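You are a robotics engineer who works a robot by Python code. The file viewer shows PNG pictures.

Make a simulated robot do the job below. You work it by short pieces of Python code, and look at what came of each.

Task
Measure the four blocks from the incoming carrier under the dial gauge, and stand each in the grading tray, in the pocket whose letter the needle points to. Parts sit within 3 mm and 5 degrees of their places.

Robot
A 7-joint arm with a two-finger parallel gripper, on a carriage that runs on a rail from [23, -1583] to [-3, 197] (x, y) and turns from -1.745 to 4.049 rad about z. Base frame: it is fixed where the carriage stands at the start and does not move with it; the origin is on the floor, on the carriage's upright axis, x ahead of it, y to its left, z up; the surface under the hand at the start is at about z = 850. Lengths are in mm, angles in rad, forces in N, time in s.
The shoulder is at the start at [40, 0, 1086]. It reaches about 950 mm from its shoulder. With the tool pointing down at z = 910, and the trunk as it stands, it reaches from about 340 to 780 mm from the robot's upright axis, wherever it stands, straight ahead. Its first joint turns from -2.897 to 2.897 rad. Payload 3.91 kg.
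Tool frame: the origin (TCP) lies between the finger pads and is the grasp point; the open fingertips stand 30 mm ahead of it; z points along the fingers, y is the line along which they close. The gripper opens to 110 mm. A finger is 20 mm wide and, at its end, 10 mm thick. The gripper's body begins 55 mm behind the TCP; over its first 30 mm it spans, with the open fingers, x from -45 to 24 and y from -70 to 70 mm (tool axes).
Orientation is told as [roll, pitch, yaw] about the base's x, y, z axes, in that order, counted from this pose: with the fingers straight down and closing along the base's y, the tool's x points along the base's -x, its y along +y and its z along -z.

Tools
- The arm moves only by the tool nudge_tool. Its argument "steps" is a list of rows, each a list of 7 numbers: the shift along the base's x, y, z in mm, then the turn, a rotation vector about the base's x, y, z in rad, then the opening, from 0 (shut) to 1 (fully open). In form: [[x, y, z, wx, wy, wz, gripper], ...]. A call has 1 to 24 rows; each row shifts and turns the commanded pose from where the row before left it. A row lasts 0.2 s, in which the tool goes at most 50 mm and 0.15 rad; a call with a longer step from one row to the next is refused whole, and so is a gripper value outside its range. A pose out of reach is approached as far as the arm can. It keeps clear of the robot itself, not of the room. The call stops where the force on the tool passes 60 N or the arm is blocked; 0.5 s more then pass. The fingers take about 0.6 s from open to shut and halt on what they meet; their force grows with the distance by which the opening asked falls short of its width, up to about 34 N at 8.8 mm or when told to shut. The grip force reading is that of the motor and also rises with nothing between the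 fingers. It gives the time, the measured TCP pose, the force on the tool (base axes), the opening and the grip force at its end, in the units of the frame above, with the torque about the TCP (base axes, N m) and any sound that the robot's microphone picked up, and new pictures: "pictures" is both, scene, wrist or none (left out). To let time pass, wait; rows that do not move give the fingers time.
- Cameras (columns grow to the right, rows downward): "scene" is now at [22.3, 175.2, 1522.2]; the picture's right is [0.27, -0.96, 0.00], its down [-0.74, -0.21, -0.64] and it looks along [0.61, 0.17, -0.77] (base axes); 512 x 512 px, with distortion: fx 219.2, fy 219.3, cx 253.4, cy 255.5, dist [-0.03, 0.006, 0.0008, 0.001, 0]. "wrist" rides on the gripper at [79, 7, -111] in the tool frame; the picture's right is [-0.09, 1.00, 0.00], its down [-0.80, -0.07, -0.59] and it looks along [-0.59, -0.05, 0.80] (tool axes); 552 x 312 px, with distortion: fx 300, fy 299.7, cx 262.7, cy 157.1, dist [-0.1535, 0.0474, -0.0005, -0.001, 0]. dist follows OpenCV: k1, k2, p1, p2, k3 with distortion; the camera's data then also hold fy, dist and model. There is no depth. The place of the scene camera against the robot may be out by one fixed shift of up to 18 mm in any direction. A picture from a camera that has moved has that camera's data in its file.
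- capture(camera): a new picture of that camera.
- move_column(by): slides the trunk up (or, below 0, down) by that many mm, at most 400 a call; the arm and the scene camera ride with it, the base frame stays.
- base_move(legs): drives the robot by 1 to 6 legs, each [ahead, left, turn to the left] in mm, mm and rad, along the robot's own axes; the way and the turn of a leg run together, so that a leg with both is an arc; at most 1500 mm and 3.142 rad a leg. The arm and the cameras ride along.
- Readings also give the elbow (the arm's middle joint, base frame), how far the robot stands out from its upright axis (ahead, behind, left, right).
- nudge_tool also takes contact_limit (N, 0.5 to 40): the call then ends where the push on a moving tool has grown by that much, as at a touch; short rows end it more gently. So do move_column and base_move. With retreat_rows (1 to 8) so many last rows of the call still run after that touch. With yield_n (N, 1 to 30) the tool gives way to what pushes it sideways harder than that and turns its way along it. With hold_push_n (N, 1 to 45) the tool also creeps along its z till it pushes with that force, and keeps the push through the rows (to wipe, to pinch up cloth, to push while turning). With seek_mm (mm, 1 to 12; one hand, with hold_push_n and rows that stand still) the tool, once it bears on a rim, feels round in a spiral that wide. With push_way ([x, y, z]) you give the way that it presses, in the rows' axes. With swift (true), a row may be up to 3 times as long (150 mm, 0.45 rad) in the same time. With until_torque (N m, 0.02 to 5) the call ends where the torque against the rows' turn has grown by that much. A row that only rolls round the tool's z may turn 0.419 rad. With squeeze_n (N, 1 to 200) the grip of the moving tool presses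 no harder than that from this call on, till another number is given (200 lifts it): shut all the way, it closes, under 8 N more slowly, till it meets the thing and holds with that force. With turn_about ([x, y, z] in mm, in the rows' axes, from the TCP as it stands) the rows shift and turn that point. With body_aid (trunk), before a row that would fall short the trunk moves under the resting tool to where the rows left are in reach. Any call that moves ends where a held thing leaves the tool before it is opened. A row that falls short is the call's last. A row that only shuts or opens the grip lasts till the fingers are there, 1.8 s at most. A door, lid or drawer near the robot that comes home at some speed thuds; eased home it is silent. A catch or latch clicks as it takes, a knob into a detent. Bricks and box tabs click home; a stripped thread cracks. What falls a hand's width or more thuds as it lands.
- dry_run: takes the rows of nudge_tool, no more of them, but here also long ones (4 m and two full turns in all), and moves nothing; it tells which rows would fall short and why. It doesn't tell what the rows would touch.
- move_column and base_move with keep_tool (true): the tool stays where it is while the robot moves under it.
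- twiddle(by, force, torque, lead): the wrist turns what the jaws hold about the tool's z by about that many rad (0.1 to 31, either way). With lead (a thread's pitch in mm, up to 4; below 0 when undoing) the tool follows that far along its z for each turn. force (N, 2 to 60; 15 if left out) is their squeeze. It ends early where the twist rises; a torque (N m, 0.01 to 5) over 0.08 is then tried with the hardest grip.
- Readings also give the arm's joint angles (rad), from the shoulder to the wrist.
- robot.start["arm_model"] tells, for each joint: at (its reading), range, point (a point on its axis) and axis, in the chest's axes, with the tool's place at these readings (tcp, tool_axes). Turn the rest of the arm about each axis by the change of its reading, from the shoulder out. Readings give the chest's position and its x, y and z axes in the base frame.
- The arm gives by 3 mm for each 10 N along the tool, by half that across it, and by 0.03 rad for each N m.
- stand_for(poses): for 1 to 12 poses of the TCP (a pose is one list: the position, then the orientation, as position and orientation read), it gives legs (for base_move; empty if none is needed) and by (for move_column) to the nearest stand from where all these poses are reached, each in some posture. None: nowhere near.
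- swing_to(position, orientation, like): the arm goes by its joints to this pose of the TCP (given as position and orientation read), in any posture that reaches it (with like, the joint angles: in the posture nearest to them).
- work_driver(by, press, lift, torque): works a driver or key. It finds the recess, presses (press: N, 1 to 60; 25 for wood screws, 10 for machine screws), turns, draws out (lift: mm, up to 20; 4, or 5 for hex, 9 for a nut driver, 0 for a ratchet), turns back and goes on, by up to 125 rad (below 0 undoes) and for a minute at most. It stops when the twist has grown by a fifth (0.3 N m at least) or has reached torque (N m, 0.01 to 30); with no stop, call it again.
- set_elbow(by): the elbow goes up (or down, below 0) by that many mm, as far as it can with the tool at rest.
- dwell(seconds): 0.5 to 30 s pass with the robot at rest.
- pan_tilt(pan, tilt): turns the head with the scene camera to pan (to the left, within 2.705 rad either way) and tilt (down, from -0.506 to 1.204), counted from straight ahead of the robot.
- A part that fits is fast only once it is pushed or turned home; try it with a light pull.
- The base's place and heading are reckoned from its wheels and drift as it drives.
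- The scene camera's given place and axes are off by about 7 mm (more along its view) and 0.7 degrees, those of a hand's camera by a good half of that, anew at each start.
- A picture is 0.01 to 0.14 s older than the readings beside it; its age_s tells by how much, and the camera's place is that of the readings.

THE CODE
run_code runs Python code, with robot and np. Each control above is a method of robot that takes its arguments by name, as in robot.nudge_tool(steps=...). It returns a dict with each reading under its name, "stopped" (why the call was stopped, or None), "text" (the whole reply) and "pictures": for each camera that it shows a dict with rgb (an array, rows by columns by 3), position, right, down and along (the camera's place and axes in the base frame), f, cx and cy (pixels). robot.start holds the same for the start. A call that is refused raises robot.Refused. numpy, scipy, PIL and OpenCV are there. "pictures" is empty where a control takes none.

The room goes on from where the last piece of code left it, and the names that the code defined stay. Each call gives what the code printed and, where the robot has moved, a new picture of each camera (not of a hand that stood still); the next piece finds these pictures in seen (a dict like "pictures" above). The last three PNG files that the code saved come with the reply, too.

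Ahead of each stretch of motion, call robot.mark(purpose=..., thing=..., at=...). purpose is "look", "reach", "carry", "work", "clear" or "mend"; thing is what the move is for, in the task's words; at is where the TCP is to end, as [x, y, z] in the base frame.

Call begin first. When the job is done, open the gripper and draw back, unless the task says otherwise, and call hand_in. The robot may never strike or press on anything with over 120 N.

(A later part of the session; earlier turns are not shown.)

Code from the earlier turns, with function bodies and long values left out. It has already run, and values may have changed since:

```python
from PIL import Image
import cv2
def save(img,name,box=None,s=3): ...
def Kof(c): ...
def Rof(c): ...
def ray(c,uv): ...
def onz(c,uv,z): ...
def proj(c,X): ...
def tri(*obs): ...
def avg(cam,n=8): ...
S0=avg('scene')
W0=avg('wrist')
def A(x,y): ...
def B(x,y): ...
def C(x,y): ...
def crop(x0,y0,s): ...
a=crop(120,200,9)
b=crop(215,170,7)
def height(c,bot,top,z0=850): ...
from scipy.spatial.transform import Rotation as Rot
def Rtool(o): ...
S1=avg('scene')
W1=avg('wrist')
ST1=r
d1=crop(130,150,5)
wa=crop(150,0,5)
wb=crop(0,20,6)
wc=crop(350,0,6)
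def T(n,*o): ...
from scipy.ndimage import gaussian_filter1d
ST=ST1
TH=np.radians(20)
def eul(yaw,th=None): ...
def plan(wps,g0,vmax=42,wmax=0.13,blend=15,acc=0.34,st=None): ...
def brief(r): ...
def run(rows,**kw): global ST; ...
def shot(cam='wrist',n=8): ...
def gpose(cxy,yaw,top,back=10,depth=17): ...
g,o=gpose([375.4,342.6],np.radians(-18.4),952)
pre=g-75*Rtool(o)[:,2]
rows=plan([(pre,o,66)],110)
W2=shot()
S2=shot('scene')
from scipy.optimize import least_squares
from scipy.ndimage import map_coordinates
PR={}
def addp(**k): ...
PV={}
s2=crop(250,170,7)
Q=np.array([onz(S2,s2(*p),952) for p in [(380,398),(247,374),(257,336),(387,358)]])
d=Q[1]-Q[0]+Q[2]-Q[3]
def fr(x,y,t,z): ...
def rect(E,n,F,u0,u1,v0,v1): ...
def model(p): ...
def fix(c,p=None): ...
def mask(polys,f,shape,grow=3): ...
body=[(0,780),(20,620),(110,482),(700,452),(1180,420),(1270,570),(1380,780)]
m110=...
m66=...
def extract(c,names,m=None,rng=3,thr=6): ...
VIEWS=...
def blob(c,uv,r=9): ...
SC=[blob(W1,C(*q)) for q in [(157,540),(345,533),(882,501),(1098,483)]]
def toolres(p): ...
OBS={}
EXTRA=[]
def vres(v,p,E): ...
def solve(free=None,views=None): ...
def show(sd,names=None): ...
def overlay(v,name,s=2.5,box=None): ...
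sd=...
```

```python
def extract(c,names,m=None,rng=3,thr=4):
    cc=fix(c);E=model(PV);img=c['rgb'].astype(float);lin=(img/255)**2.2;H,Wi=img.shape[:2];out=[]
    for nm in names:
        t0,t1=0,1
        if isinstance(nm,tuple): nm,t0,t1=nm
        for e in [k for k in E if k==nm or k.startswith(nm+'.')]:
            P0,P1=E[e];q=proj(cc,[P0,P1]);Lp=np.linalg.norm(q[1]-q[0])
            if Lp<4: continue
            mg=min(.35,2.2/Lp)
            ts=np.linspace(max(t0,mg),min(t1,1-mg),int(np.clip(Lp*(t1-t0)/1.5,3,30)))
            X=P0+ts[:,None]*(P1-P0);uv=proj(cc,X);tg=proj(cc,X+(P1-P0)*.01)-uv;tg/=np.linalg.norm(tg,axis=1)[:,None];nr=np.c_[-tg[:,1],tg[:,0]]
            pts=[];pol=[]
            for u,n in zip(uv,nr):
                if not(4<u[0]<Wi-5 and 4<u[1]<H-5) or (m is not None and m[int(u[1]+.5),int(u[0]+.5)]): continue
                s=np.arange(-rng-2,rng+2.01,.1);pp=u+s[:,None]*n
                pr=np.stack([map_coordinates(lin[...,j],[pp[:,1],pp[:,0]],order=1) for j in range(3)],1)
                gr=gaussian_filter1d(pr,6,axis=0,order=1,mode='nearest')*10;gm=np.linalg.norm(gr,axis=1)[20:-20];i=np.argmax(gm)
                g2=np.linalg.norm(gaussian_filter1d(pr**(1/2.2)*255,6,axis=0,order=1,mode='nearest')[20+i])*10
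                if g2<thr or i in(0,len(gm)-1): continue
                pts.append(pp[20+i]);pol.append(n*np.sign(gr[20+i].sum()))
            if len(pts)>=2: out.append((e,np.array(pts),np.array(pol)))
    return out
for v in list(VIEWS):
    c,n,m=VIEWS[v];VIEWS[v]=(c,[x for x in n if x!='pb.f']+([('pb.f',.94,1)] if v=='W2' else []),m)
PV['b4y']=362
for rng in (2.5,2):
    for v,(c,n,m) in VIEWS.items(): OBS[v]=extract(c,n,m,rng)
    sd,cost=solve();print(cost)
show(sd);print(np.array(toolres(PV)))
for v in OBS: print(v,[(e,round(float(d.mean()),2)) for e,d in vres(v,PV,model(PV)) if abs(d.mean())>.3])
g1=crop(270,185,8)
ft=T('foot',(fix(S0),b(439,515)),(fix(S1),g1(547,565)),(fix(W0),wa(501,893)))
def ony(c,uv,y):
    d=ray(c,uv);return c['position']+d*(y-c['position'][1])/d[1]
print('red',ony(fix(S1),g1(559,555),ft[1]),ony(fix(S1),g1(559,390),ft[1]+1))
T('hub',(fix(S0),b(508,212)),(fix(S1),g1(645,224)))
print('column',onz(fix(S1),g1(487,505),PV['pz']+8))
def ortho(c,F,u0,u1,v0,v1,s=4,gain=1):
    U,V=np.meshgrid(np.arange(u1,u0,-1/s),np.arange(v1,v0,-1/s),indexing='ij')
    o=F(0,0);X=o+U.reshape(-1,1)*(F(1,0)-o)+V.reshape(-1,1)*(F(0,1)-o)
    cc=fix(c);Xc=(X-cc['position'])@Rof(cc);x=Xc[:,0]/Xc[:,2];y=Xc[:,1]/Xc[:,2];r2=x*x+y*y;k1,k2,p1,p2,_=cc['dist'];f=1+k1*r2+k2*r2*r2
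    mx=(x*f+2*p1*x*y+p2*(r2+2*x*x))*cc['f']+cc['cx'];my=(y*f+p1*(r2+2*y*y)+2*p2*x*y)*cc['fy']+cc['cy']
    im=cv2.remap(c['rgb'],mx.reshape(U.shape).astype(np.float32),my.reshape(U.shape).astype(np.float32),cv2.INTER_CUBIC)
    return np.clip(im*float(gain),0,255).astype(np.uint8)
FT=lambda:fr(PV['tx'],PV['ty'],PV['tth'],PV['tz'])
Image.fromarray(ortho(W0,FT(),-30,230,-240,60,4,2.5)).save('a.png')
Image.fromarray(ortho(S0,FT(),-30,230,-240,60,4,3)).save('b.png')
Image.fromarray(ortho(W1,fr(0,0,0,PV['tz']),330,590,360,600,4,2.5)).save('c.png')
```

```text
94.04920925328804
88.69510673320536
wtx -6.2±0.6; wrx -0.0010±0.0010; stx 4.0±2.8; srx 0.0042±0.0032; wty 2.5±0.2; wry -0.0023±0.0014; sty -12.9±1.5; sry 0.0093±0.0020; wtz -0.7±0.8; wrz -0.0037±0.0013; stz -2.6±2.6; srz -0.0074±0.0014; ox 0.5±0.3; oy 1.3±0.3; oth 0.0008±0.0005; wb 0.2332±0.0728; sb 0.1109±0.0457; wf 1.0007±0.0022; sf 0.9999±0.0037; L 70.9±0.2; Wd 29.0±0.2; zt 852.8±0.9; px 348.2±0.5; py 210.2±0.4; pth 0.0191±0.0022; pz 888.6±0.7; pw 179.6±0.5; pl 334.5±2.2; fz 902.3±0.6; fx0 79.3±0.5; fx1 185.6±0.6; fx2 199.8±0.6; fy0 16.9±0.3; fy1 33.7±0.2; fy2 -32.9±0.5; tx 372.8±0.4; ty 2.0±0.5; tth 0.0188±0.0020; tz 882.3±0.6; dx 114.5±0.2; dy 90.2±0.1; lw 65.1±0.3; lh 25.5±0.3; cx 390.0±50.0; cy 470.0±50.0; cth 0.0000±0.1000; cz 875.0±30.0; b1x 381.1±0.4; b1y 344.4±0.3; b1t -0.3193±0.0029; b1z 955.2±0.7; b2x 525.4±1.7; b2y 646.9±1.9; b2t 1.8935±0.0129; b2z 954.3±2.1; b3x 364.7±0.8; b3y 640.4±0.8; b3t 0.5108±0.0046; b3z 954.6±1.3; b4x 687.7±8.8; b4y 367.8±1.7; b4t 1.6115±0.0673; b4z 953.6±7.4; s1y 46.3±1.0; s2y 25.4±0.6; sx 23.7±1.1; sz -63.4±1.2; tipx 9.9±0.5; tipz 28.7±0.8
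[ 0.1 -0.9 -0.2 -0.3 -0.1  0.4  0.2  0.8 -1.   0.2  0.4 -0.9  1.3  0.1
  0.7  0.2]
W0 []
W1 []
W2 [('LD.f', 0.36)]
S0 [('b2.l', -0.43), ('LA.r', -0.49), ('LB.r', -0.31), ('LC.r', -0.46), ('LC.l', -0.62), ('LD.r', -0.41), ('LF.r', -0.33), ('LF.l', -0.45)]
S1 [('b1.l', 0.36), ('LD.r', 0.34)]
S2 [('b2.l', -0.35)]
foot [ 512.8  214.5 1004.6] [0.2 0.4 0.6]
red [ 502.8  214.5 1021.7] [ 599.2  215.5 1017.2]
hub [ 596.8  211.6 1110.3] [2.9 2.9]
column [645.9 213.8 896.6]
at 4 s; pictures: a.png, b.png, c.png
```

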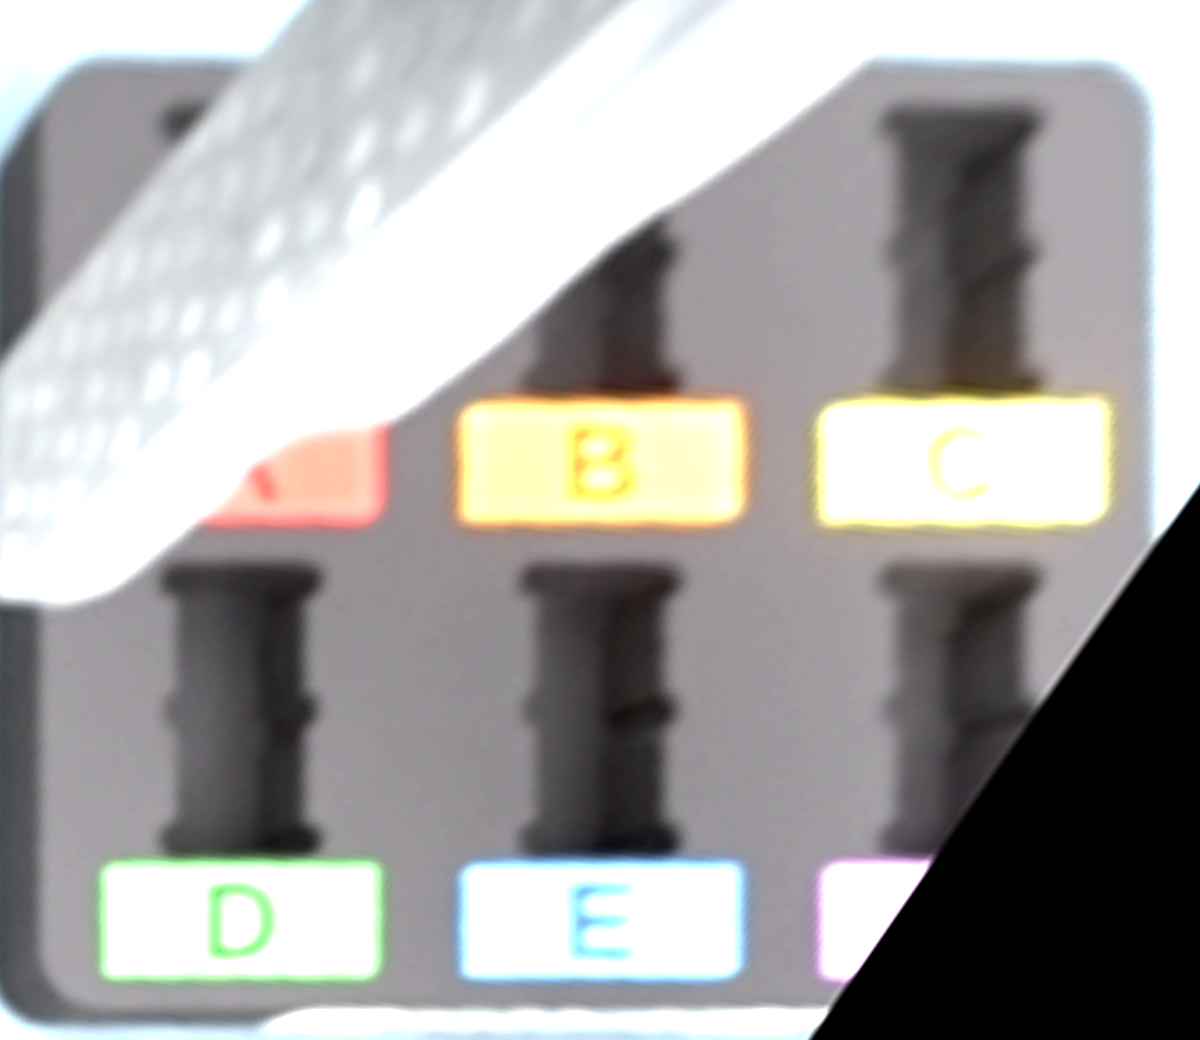

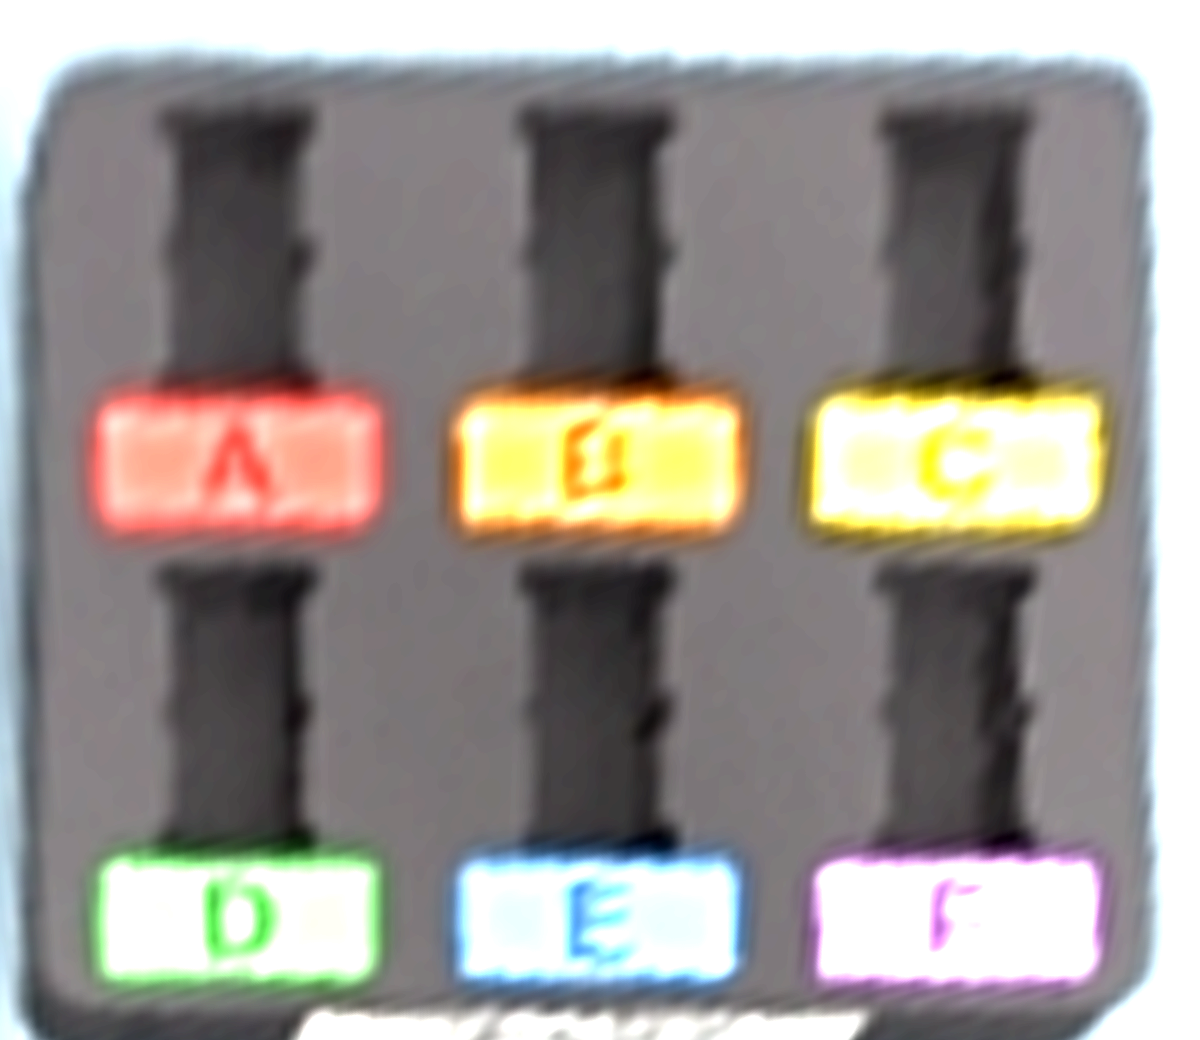

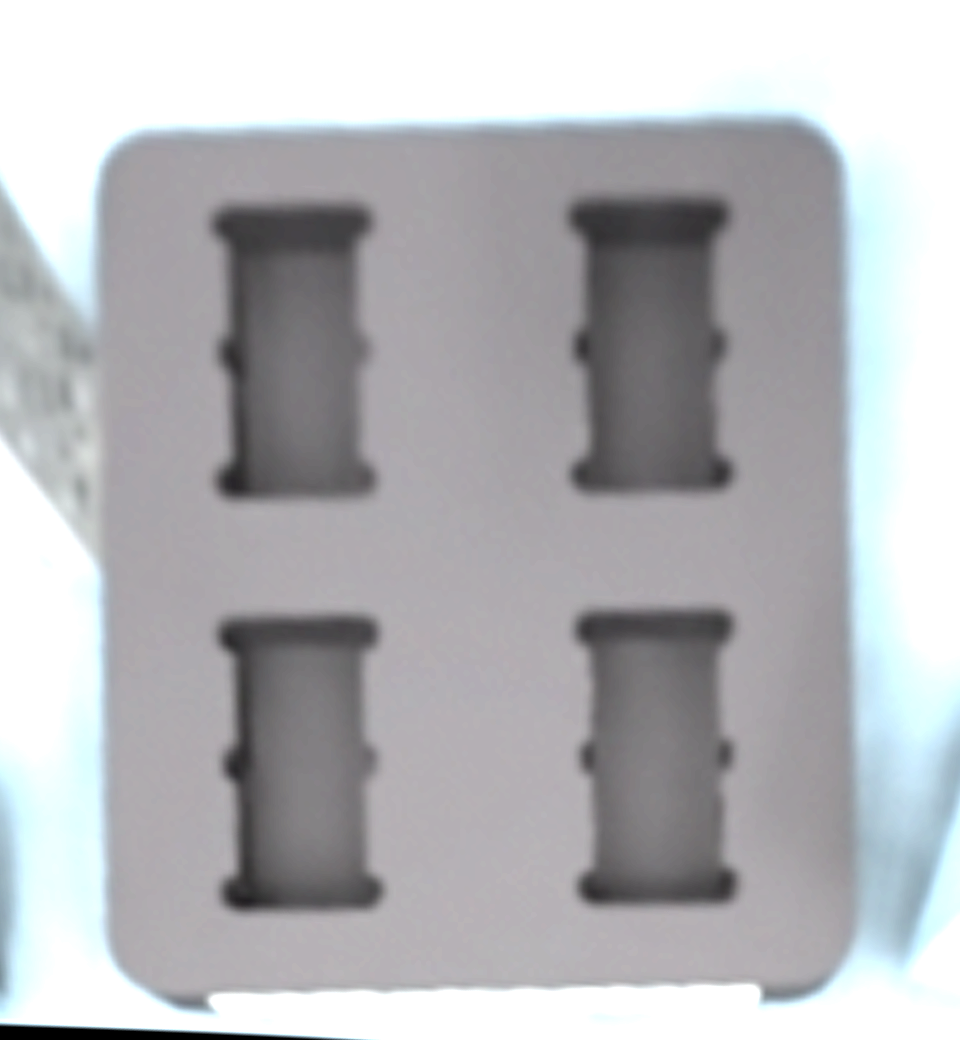

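```python
AM=robot.start['arm_model']
def fk(q,chest=None):
    chest=np.array(chest if chest is not None else ST['chest position'])
    R=np.eye(3);t=np.zeros(3);pts=[]
    for i in range(7):
        p=np.array(AM['point'][i]);ax=np.array(AM['axis'][i]);ax=ax/np.linalg.norm(ax)
        pts.append(R@p+t+chest)
        Ri=Rot.from_rotvec(ax*(q[i]-AM['at'][i])).as_matrix()
        t=t+R@(p-Ri@p);R=R@Ri
    return np.array(pts),R@np.array(AM['tcp'])+t+chest,R@np.array(AM['tool_axes']).T
pts,tcp,Rr=fk(ST['joint angles']);print(pts,tcp)
def ik(pos,o,q0,w=1.):
    Rt=Rtool(o)
    def r(q):
        _,t,R=fk(q);return np.r_[t-pos,300*Rot.from_matrix(R@Rt.T).as_rotvec(),w*(q-np.array(q0))]
    lo,hi=np.array(AM['range']).T
    s=least_squares(r,np.clip(q0,lo+1e-3,hi-1e-3),bounds=(lo,hi));return s.x,np.linalg.norm(s.fun[:6])
def drawarm(c,q,s=3):
    im=cv2.resize(c['rgb'],None,fx=s,fy=s,interpolation=cv2.INTER_CUBIC);cc=fix(c);pts,t,R=fk(q)
    for (p0,r0),(p1,r1) in [((pts[3],62),(pts[4],54)),((pts[4],52),(pts[5],42)),((pts[5],45),(pts[6],40))]:
        sp=np.random.RandomState(0).randn(400,3);sp/=np.linalg.norm(sp,axis=1)[:,None]
        X=np.vstack([p0+r0*sp,p1+r1*sp]);Xc=(X-cc['position'])@Rof(cc);X=X[Xc[:,2]>.45*np.linalg.norm(Xc,axis=1)]
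        if len(X)>3: cv2.polylines(im,[cv2.convexHull((proj(cc,X)*s).astype(np.int32))],True,(255,0,255),1)
    ang=np.linspace(0,6.28,40);cv2.polylines(im,[(proj(cc,np.c_[597+0*ang,212+60*np.cos(ang),1112+60*np.sin(ang)])*s).astype(np.int32)],True,(0,255,0),1)
    return im[140*s:330*s,240*s:480*s]
ims=[drawarm(S2,ST['joint angles'])]
for th,q0 in [(20,ST['joint angles']),(28,ST['joint angles']),(28,[.6,.4,.7,2.2,-.4,.5,0])]:
    q,e=ik(np.array([485,214,979]),eul(.019,np.radians(th)),q0);print(th,q.round(2).tolist(),e,fk(q)[0][3]);ims.append(drawarm(S1,q))
Image.fromarray(np.vstack([np.hstack(ims[:2]),np.hstack(ims[2:])])).save('a.png')
for th in (20,24,28):
  for n,p,y in [('b1',[369,348,943],-.32),('b1 up',[369,348,1010],-.32),('gin',[430,212,980],0),('gin up',[430,212,1010],0),('D',[412,3,953],0),('D up',[412,3,1080],0)]:
    q,e=ik(np.array(p),eul(y,np.radians(th)),ST['joint angles']);print(th,n,q.round(2).tolist(),round(e,1))
```

```text
[[  38.2  192.5  925.8]
 [  38.2  192.5 1085.8]
 [  45.   192.7 1199.6]
 [  90.1  216.7 1463.4]
 [ 166.2  280.2 1393.6]
 [ 276.4  376.6 1197.4]
 [ 299.   368.9 1131.6]] [ 342.5  354.  1004.7]
20 [0.59, 0.34, 0.72, 2.25, -0.74, 0.36, 0.71] 0.013192235841025772 [ 180.7  127.9 1434.2]
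28 [0.33, 0.27, 0.42, 2.34, -1.07, 0.14, 1.07] 0.005430311537814367 [ 169.   164.1 1443.5]
28 [-0.01, 0.24, 0.05, 2.34, -0.41, 0.08, 0.43] 0.0305493742374745 [ 166.8  195.5 1445.4]
20 b1 [-0.15, 0.28, 0.48, 2.45, -1.1, 0.45, 1.92] 0.0
20 b1 up [0.01, 0.09, 0.62, 2.4, -0.67, 0.55, 1.48] 0.0
20 gin [0.64, 0.21, 0.75, 2.42, -0.65, 0.27, 0.68] 0.0
20 gin up [0.61, 0.11, 0.7, 2.39, -0.29, 0.33, 0.33] 0.0
20 D [1.45, 0.5, 1.03, 2.33, -0.85, 0.33, 0.24] 0.0
20 D up [0.69, 0.03, 0.14, 2.2, 0.3, 0.63, -0.78] 0.0
24 b1 [-0.17, 0.28, 0.5, 2.48, -1.28, 0.49, 2.13] 0.0
24 b1 up [-0.03, 0.08, 0.61, 2.43, -0.82, 0.54, 1.65] 0.0
24 gin [0.52, 0.17, 0.61, 2.46, -0.81, 0.18, 0.85] 0.0
24 gin up [0.6, 0.08, 0.69, 2.43, -0.35, 0.24, 0.4] 0.0
24 D [1.48, 0.49, 1.03, 2.36, -0.96, 0.23, 0.33] 0.0
24 D up [0.65, 0.02, 0.07, 2.24, 0.42, 0.57, -0.9] 0.0
28 b1 [-0.16, 0.3, 0.54, 2.5, -1.44, 0.56, 2.31] 0.0
28 b1 up [-0.07, 0.08, 0.61, 2.45, -0.98, 0.55, 1.83] 0.0
28 gin [0.17, 0.14, 0.25, 2.5, -1.28, 0.07, 1.33] 0.0
28 gin up [0.56, 0.07, 0.64, 2.47, -0.52, 0.15, 0.57] 0.0
28 D [0.63, 0.28, 0.03, 2.4, -1.74, -0.26, 1.2] 0.0
28 D up [0.61, -0.0, 0.01, 2.28, 0.56, 0.52, -1.04] 0.0
at 4 s; pictures: a.png
```

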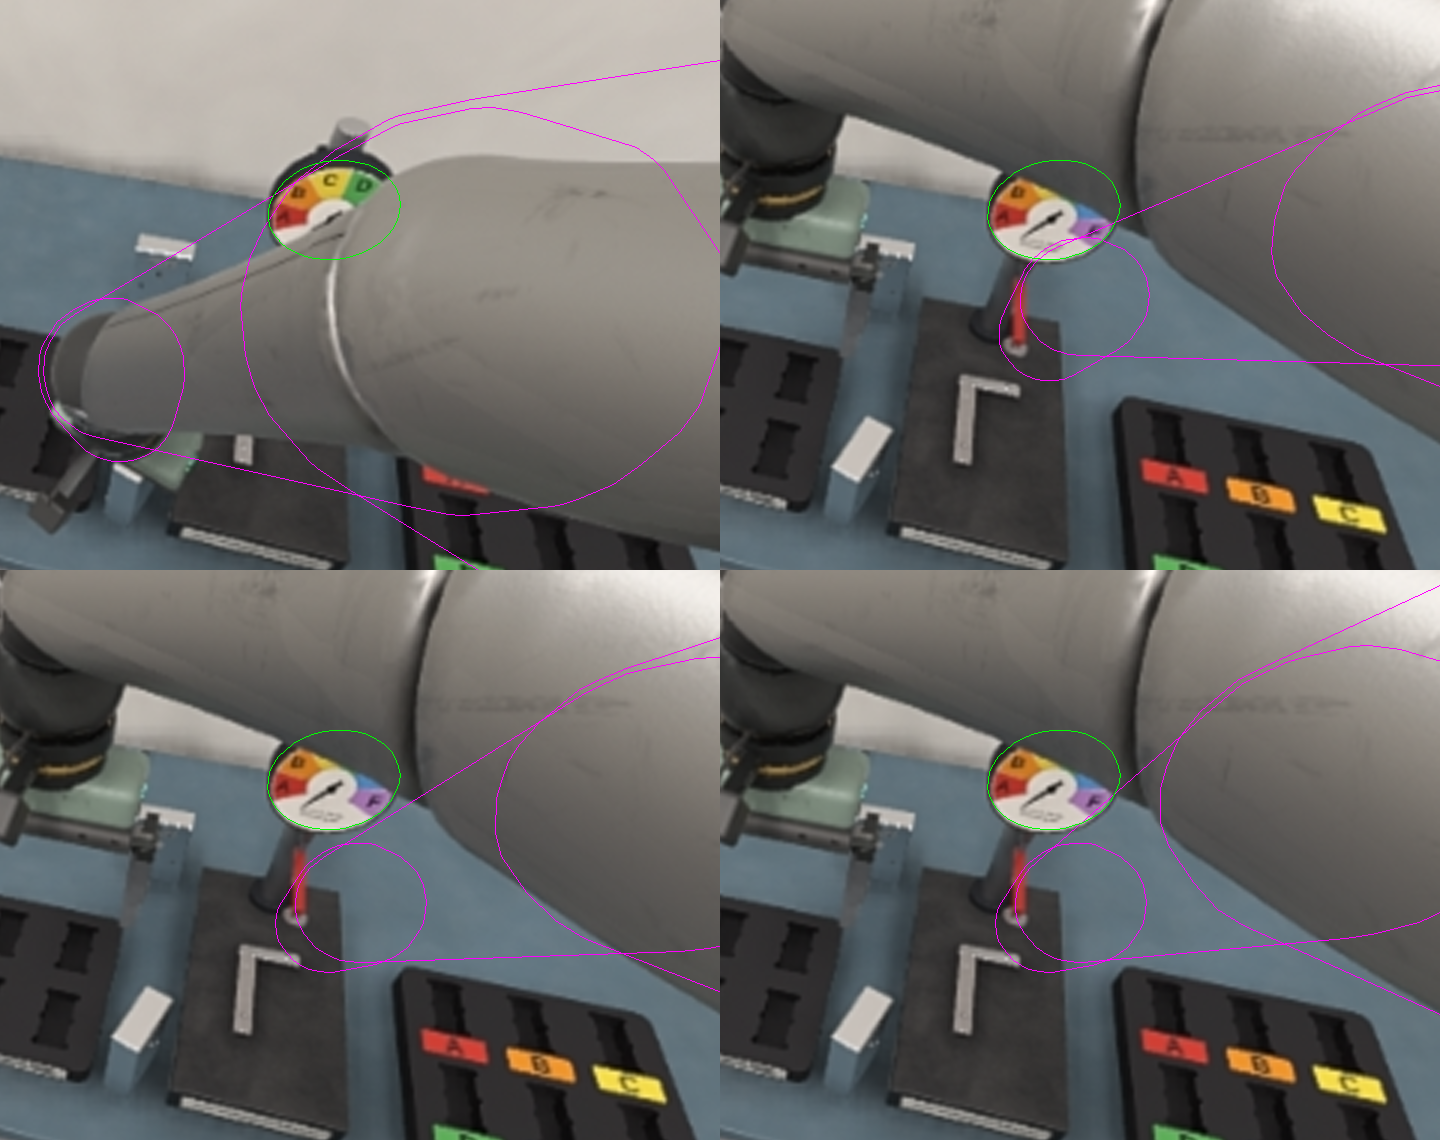

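```python
BACK,DEP=12,13
def bpose(i,flip=False): return gpose([PV[f'b{i}x'],PV[f'b{i}y']],PV[f'b{i}t']-(np.pi if flip else 0),PV[f'b{i}z'],BACK,DEP)
g,o=bpose(1);print(g,o.round(4).tolist())
robot.mark(purpose="reach",thing="first block",at=g.tolist())
run(plan([(g,o,50)],66)+[[0,0,0,0,0,0,0]])
print(ST['text'])
G1=ST;W3=shot()
save(W3['rgb'],'a.png',None,2.5)
```

```text
[369.7 348.2 942.2] [0.0, -0.3491, -0.3193]
t 5.4 pos [369.4, 349.0, 943.5] ori [0.004, -0.349, -0.321] F [0.3, 0.9, 0.4] M [0.03, -0.1, 0.06] w 29.7 34.5 stop None | q [-0.127, 0.283, 0.496, 2.449, -1.112, 0.456, 1.93] elb [172.3, 226.0, 1439.6] {}
t: 5.4
position: [369.4, 349.0, 943.5]
orientation: [0.004, -0.349, -0.321]
force: [0.3, 0.9, 0.4]
ft_torque: [0.03, -0.1, 0.06]
gripper_width: 29.7
gripper_force: 34.5
joint angles: [-0.127, 0.283, 0.496, 2.449, -1.112, 0.456, 1.93]
elbow: [172.3, 226.0, 1439.6]
joints allow a turn about the tool's z of: [3.316, -5.061]
trunk travel left (down, up): [-531.0, 59.0]
robot x, y, heading: [-3.9, 190.9, -0.0]
stands out: [399.0, 209.0, 263.0, 1988.0]
chest position: [-1.7, 192.7, 1085.8]
chest axes: [[1.0, 0.0001, 0.0], [-0.0001, 1.0, -0.0001], [0.0, 0.0001, 1.0]]
head pan, tilt: [0.274, 0.88]
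at 5 s; pictures: scene, wrist, a.png
```

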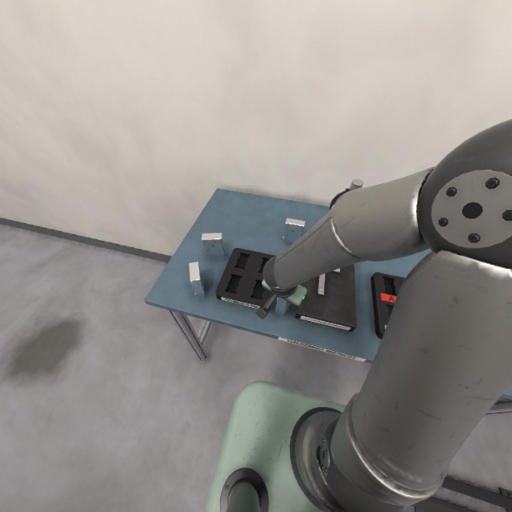

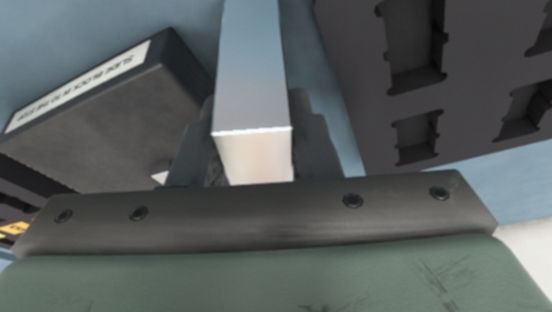

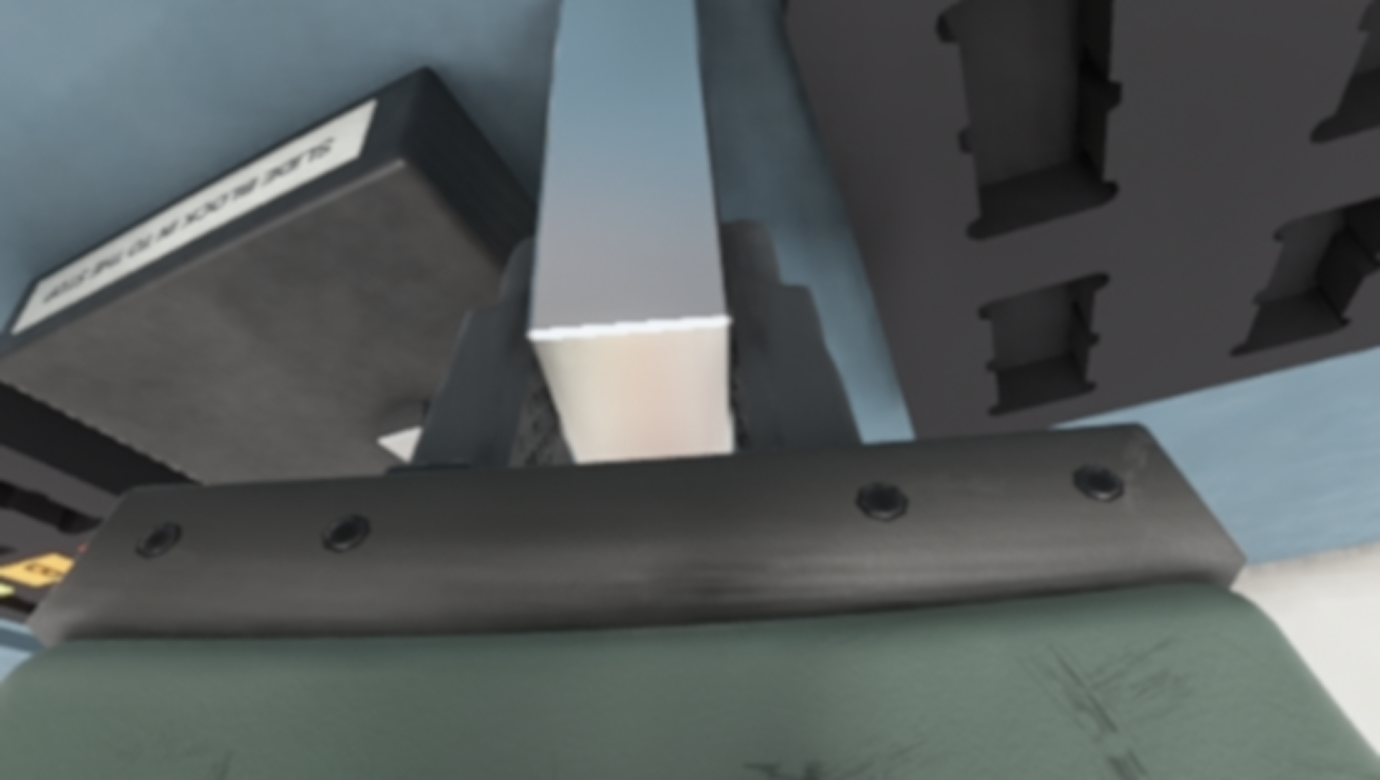

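```python
FP=lambda:fr(PV['px'],PV['py'],PV['pth'],PV['pz'])
HB=G1['position'][2]-PV['zt']
UIN=106
tgt=FP()(UIN-BACK,-2.5,HB+8);og=eul(PV['pth'])
p0=np.array(ST['position'])
rows=plan([(np.r_[p0[:2],1018],ST['orientation'],0),(np.r_[tgt[:2],1022],og,0),(tgt,og,0)],0,blend=12)
print(len(rows),tgt,robot.dry_run(steps=rows)['text'])
print(p0+np.cumsum(np.array(rows)[:,:3],0))
robot.mark(purpose="carry",thing="first block to the dial gauge",at=FP()(UIN-BACK,-2.5,HB).tolist())
run(rows)
W4=shot();S4=shot('scene')
save(W4['rgb'],'a.png',None,2.5);save(S4['rgb'],'b.png',(250,170,400,340),7)
```

```text
9 [442.2 209.5 987.2] every row is in reach
[[ 369.4  349.   956.4]
 [ 369.4  349.   982.1]
 [ 373.8  340.6 1016.3]
 [ 391.2  307.3 1019.2]
 [ 408.6  273.8 1020.2]
 [ 426.1  240.3 1021.1]
 [ 440.   213.8 1017. ]
 [ 442.2  209.6  997.5]
 [ 442.2  209.5  987.2]]
t 7.7 pos [443.3, 209.2, 985.1] ori [0.002, -0.342, 0.018] F [-0.9, -0.1, -5.6] M [-0.01, 0.1, 0.01] w 29.8 34.5 stop None | q [0.41, 0.195, 0.485, 2.368, -0.379, 0.276, 0.384] elb [143.7, 167.5, 1452.5] {}
at 8 s; pictures: scene, wrist, a.png, b.png
```

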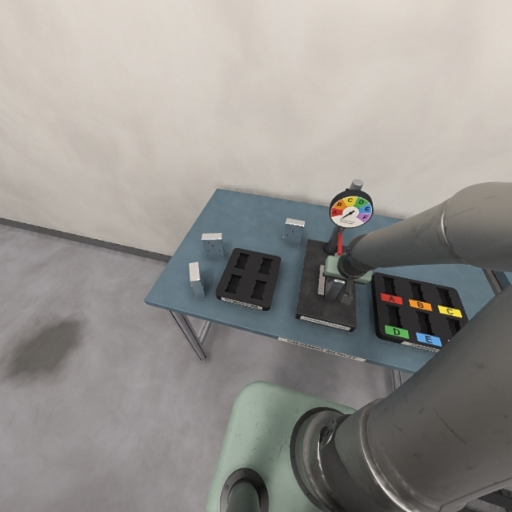

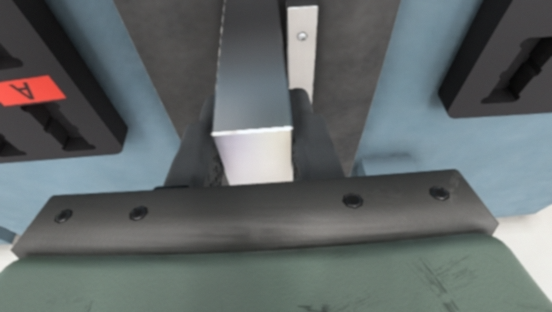

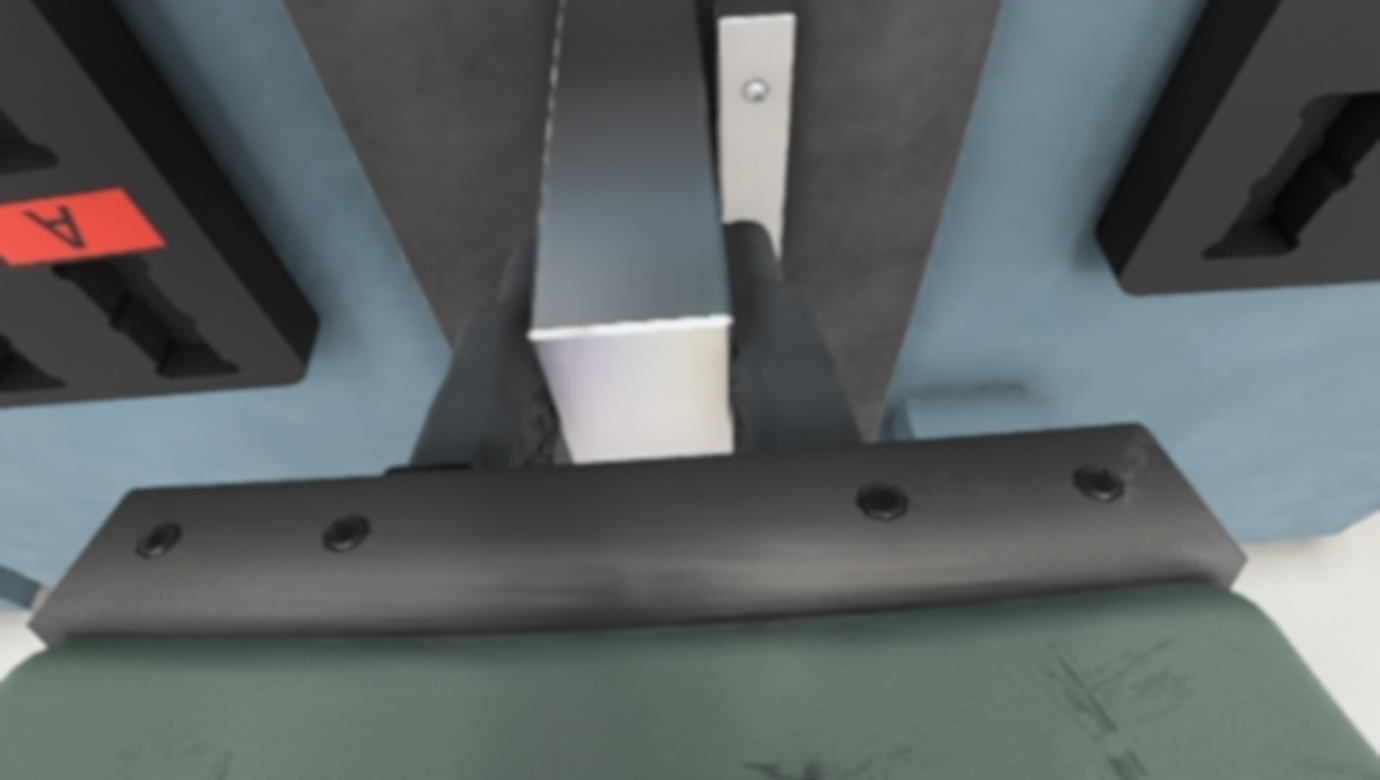

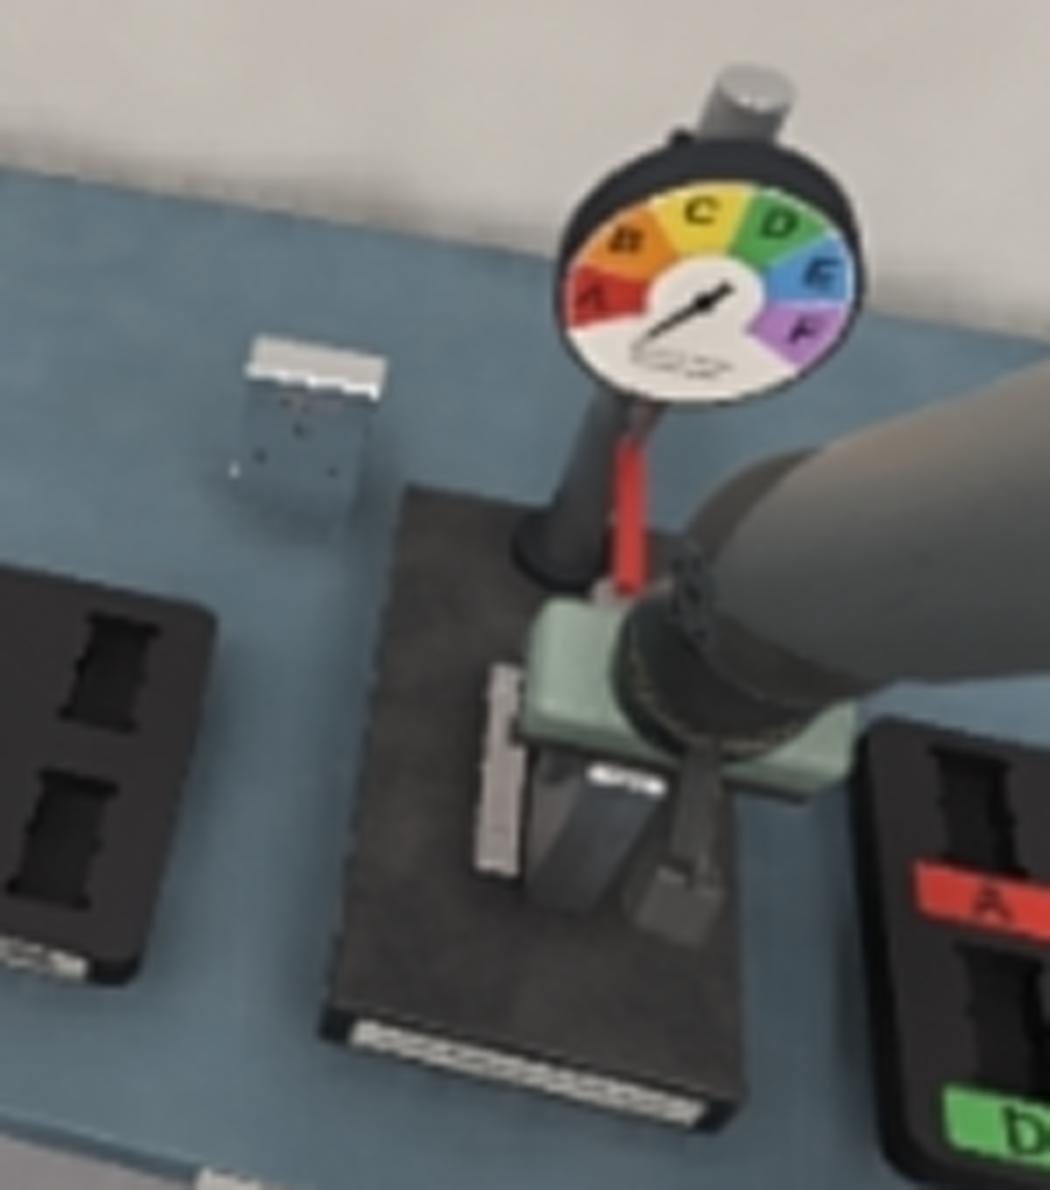

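```python
m30=mask([body,[(410,470),(465,312),(497,305),(515,240),(533,235),(555,0),(700,0),(722,218),(768,220),(782,283),(812,287),(865,450)]],C,W0['rgb'].shape,2)
VIEWS['W4']=(W4,['f1','LA',('pl.r',0,.8),('pl.l',0,.9)],m30)
VIEWS['W3']=(W3,['f1.f','f1.r',('pl.r',0,.4),('pb.l',0,.15),('pb.f',.94,1)],m30)
VIEWS['S4']=(S4,['b2','b3','b4','LA','LB','LC','LD','LE'],None)
for v in ('W3','W4','S4'):
    c,n,m=VIEWS[v];OBS[v]=extract(c,n,m,3 if v[0]=='W' else 2);print(v,[(e,round(float(d.mean()),2)) for e,d in vres(v,PV,model(PV))])
sd,cost=solve();show(sd)
def lin(target,o,step,grip=0,rotrows=None):
    d=np.array(target)-ST['position'];n=max(1,int(np.ceil(np.linalg.norm(d)/step)));k=min(n,rotrows or n)
    w=(Rot.from_euler('xyz',o)*Rot.from_euler('xyz',ST['orientation']).inv()).as_rotvec()
    return [[float(x) for x in np.r_[d/n,w/k*(i<k),grip/110]] for i in range(n)]
og=np.array([0.002,-0.349,PV['pth']])
run(lin(FP()(UIN-BACK+1,-2,HB-5),og,1.5,rotrows=2),contact_limit=3.5)
print(robot.capture(camera='wrist')['text'])
```

```text
W3 [('f1.f', -1.94), ('f1.r', -2.95), ('pl.r', -1.6), ('pb.l', -2.94), ('pb.f', -0.8)]
W4 [('f1.f', -1.96), ('f1.r', 2.19), ('f1.l', 1.93), ('LA.f', -1.86), ('LA.b', -2.03), ('LA.l', -0.36), ('pl.r', -0.24), ('pl.l', 2.43)]
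S4 [('b2.f', 0.25), ('b2.b', 0.06), ('b2.r', 0.16), ('b2.l', -0.34), ('b3.f', -0.09), ('b3.b', 0.12), ('b3.r', 0.06), ('b3.l', 0.22), ('b4.f', -0.02), ('b4.b', 0.06), ('b4.r', 0.2), ('b4.l', -0.11), ('LA.f', 0.03), ('LA.b', -0.05), ('LA.r', 0.14), ('LA.l', 0.24), ('LB.f', -0.08), ('LB.b', 0.02), ('LB.r', 0.17), ('LB.l', 0.24), ('LC.f', -0.07), ('LC.b', -0.09), ('LC.r', 0.03), ('LC.l', 0.09), ('LD.f', -0.08), ('LD.b', -0.01), ('LD.r', 0.32), ('LD.l', 0.18), ('LE.f', 0.17), ('LE.b', -0.05), ('LE.r', 0.2), ('LE.l', 0.22)]
wtx -7.7±0.5; wrx 0.0043±0.0007; stx 5.8±2.6; srx -0.0001±0.0028; wty 2.3±0.2; wry -0.0030±0.0008; sty -12.9±1.3; sry 0.0091±0.0016; wtz -4.5±0.6; wrz -0.0017±0.0008; stz 2.8±2.4; srz -0.0040±0.0009; ox 0.1±0.2; oy 1.0±0.3; oth 0.0002±0.0005; wb 0.0791±0.0507; sb 0.0638±0.0362; wf 1.0001±0.0017; sf 0.9993±0.0036; L 71.2±0.2; Wd 29.3±0.1; zt 852.6±0.8; px 348.6±0.5; py 209.4±0.3; pth 0.0176±0.0013; pz 889.9±0.6; pw 179.4±0.4; pl 333.4±2.1; fz 903.3±0.6; fx0 78.5±0.3; fx1 185.1±0.5; fx2 199.8±0.5; fy0 16.6±0.2; fy1 34.0±0.1; fy2 -33.2±0.5; tx 371.7±0.4; ty 0.2±0.3; tth 0.0175±0.0011; tz 883.2±0.5; dx 114.5±0.2; dy 90.4±0.1; lw 65.7±0.3; lh 25.9±0.2; cx 390.0±50.0; cy 470.0±50.0; cth 0.0000±0.1000; cz 875.0±30.0; b1x 381.0±0.3; b1y 344.2±0.3; b1t -0.3216±0.0025; b1z 958.1±0.6; b2x 526.8±1.4; b2y 647.1±1.6; b2t 1.8902±0.0127; b2z 956.2±1.9; b3x 364.9±0.5; b3y 640.5±0.6; b3t 0.5075±0.0043; b3z 958.2±1.2; b4x 687.7±8.2; b4y 366.8±1.1; b4t 1.6056±0.0479; b4z 955.4±7.0; s1y 45.3±0.9; s2y 24.9±0.5; sx 23.5±1.0; sz -68.1±1.1; tipx 9.0±0.5; tipz 26.1±0.7
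t 9.0 pos [442.8, 208.7, 983.0] ori [-0.004, -0.353, 0.018] F [0.8, -0.5, -4.8] M [-0.01, 0.08, 0.02] w 29.8 34.2 stop stopped in row 4: the force on the tool changed by as much as was asked; the commanded pose now lies on the row's line, as far along as the tool got | q [0.38, 0.195, 0.456, 2.375, -0.415, 0.255, 0.421] elb [145.2, 166.0, 1450.0] {}
t: 9.0
position: [442.8, 208.7, 983.0]
orientation: [-0.004, -0.353, 0.018]
force: [0.8, -0.5, -4.8]
ft_torque: [-0.01, 0.08, 0.02]
gripper_width: 29.8
gripper_force: 34.2
joint angles: [0.38, 0.195, 0.456, 2.375, -0.415, 0.255, 0.421]
elbow: [145.2, 166.0, 1450.0]
joints allow a turn about the tool's z of: [4.189, -4.189]
trunk travel left (down, up): [-531.0, 59.0]
robot x, y, heading: [-3.9, 190.9, -0.0]
stands out: [468.0, 209.0, 263.0, 1988.0]
chest position: [-1.4, 192.6, 1086.1]
chest axes: [[1.0, 0.0001, -0.0003], [-0.0001, 1.0, 0.0], [0.0003, 0.0, 1.0]]
head pan, tilt: [0.274, 0.88]
stopped in row 4: the force on the tool changed by as much as was asked; the commanded pose now lies on the row's line, as far along as the tool got
taken
at 9 s; pictures: scene, wrist
```

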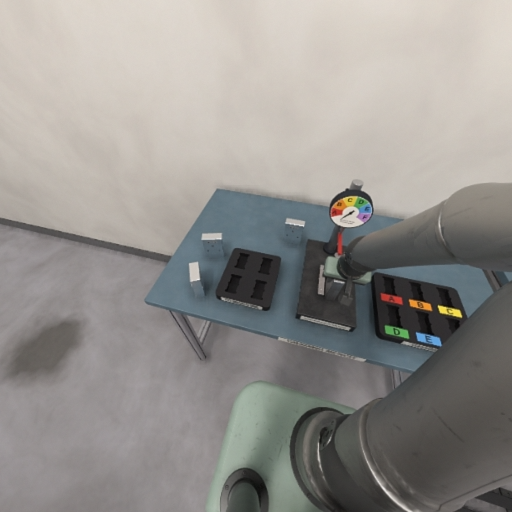

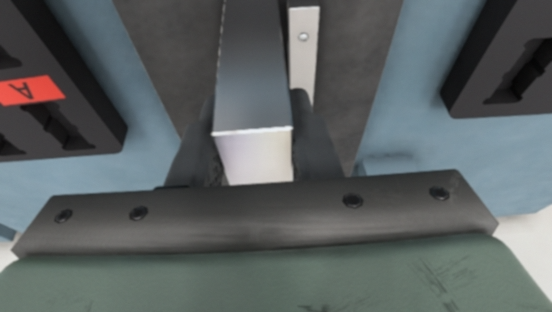

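```python
W5=shot()
Rref=None
for c in (W0,W1,W2,W3,W4,W5):
    st=c['st'];Rt=Rtool(st['orientation']);Rc=Rt.T@Rof(c);Rref=Rc if Rref is None else Rref
    _,t,Rk=fk(st['joint angles'],st['chest position'])
    print(Rt.T@(c['position']-st['position']),1000*Rot.from_matrix(Rc@Rref.T).as_rotvec(),'fk',t-st['position'],1000*Rot.from_matrix(Rk@Rt.T).as_rotvec())
for c in (S0,S1,S2,S4): print(c['position'],c['along'].tolist(),c['st']['chest position'])
```

```text
[  78.4    5.5 -111.9] [-0.  0. -0.] fk [ 1.2 -1.3 -0.3] [-0.5  1.6 -0.3]
[  79.7    6.7 -111.2] [-0.6 -0.5 -0.2] fk [-1.  -0.6  0.5] [-1.2  1.  -0. ]
[  78.1    6.2 -110.2] [ 0.7 -1.  -0.6] fk [ 1.4 -1.  -0.7] [-0.   1.6 -0.3]
[  79.3    6.8 -108.7] [ 2.  -2.3 -0.4] fk [ 1.6 -1.6 -1.1] [-2.1 -0.   2.3]
[  80.2    5.5 -110.8] [ 2.9 -0.7  1. ] fk [ 0.9 -1.  -0.2] [-0.5  0.1 -2.5]
[  79.3    5.7 -111.1] [ 0.7 -1.2  0.9] fk [ 2.4 -0.4  0.3] [ 0.  -2.7 -0.6]
[  22.3  175.2 1522.2] [0.613, 0.1723, -0.7711] [0.3, -0.7, 1085.9]
[  19.6  367.3 1522.2] [0.613, 0.1724, -0.771] [-3.5, 191.7, 1086.3]
[  19.4  368.  1522.2] [0.6131, 0.1724, -0.771] [-1.8, 192.5, 1085.8]
[  19.8  368.  1522.6] [0.6129, 0.1724, -0.7711] [-1.5, 192.5, 1086.2]
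at 9 s; pictures: none, as the robot has not moved
```

```python
og=np.array([0.0,-0.350,PV['pth']])
def slide_rows(utarget,v=0.6,over=4,slow=6,dz=0,o=None):
    F=FP();p=np.array(ST['position']);e=F(utarget-slow,v);e[2]=p[2]+dz
    rows=lin(e,og if o is None else o,5,rotrows=3);u=F(1,0)-F(0,0)
    return rows+[[float(x) for x in np.r_[u*1.25,0,0,0,0]]]*int((slow+over)/1.25)
UST=PV['fx1']-36-BACK
robot.mark(purpose="carry",thing="first block under the dial gauge, to the stop",at=np.r_[FP()(UST,.6)[:2],983].tolist())
rows=slide_rows(UST);print(len(rows),FP()(UST,.6))
run(rows,contact_limit=3.5)
W6=shot();S6=shot('scene')
save(W6['rgb'],'a.png',None,2.5);save(S6['rgb'],'b.png',(310,175,400,310),9)
```

```text
16 [485.6 212.4 889.9]
t 12.8 pos [487.6, 211.8, 982.6] ori [0.004, -0.342, 0.016] F [-1.4, 0.4, -8.0] M [-0.03, 0.23, -0.02] w 29.8 34.4 stop stopped in row 16: the force on the tool changed by as much as was asked; the commanded pose now lies on the row's line, as far along as the tool got | q [0.349, 0.29, 0.44, 2.238, -0.424, 0.321, 0.419] elb [176.8, 159.8, 1440.5] {}
t: 12.8
position: [487.6, 211.8, 982.6]
orientation: [0.004, -0.342, 0.016]
force: [-1.4, 0.4, -8.0]
ft_torque: [-0.03, 0.23, -0.02]
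gripper_width: 29.8
gripper_force: 34.4
joint angles: [0.349, 0.29, 0.44, 2.238, -0.424, 0.321, 0.419]
elbow: [176.8, 159.8, 1440.5]
joints allow a turn about the tool's z of: [4.014, -4.189]
trunk travel left (down, up): [-531.0, 59.0]
robot x, y, heading: [-3.9, 190.9, -0.0]
stands out: [513.0, 209.0, 263.0, 1988.0]
chest position: [-1.5, 192.6, 1086.2]
chest axes: [[1.0, 0.0001, -0.0002], [-0.0001, 1.0, 0.0], [0.0002, 0.0, 1.0]]
head pan, tilt: [0.274, 0.88]
stopped in row 16: the force on the tool changed by as much as was asked; the commanded pose now lies on the row's line, as far along as the tool got
at 13 s; pictures: scene, wrist, a.png, b.png
```

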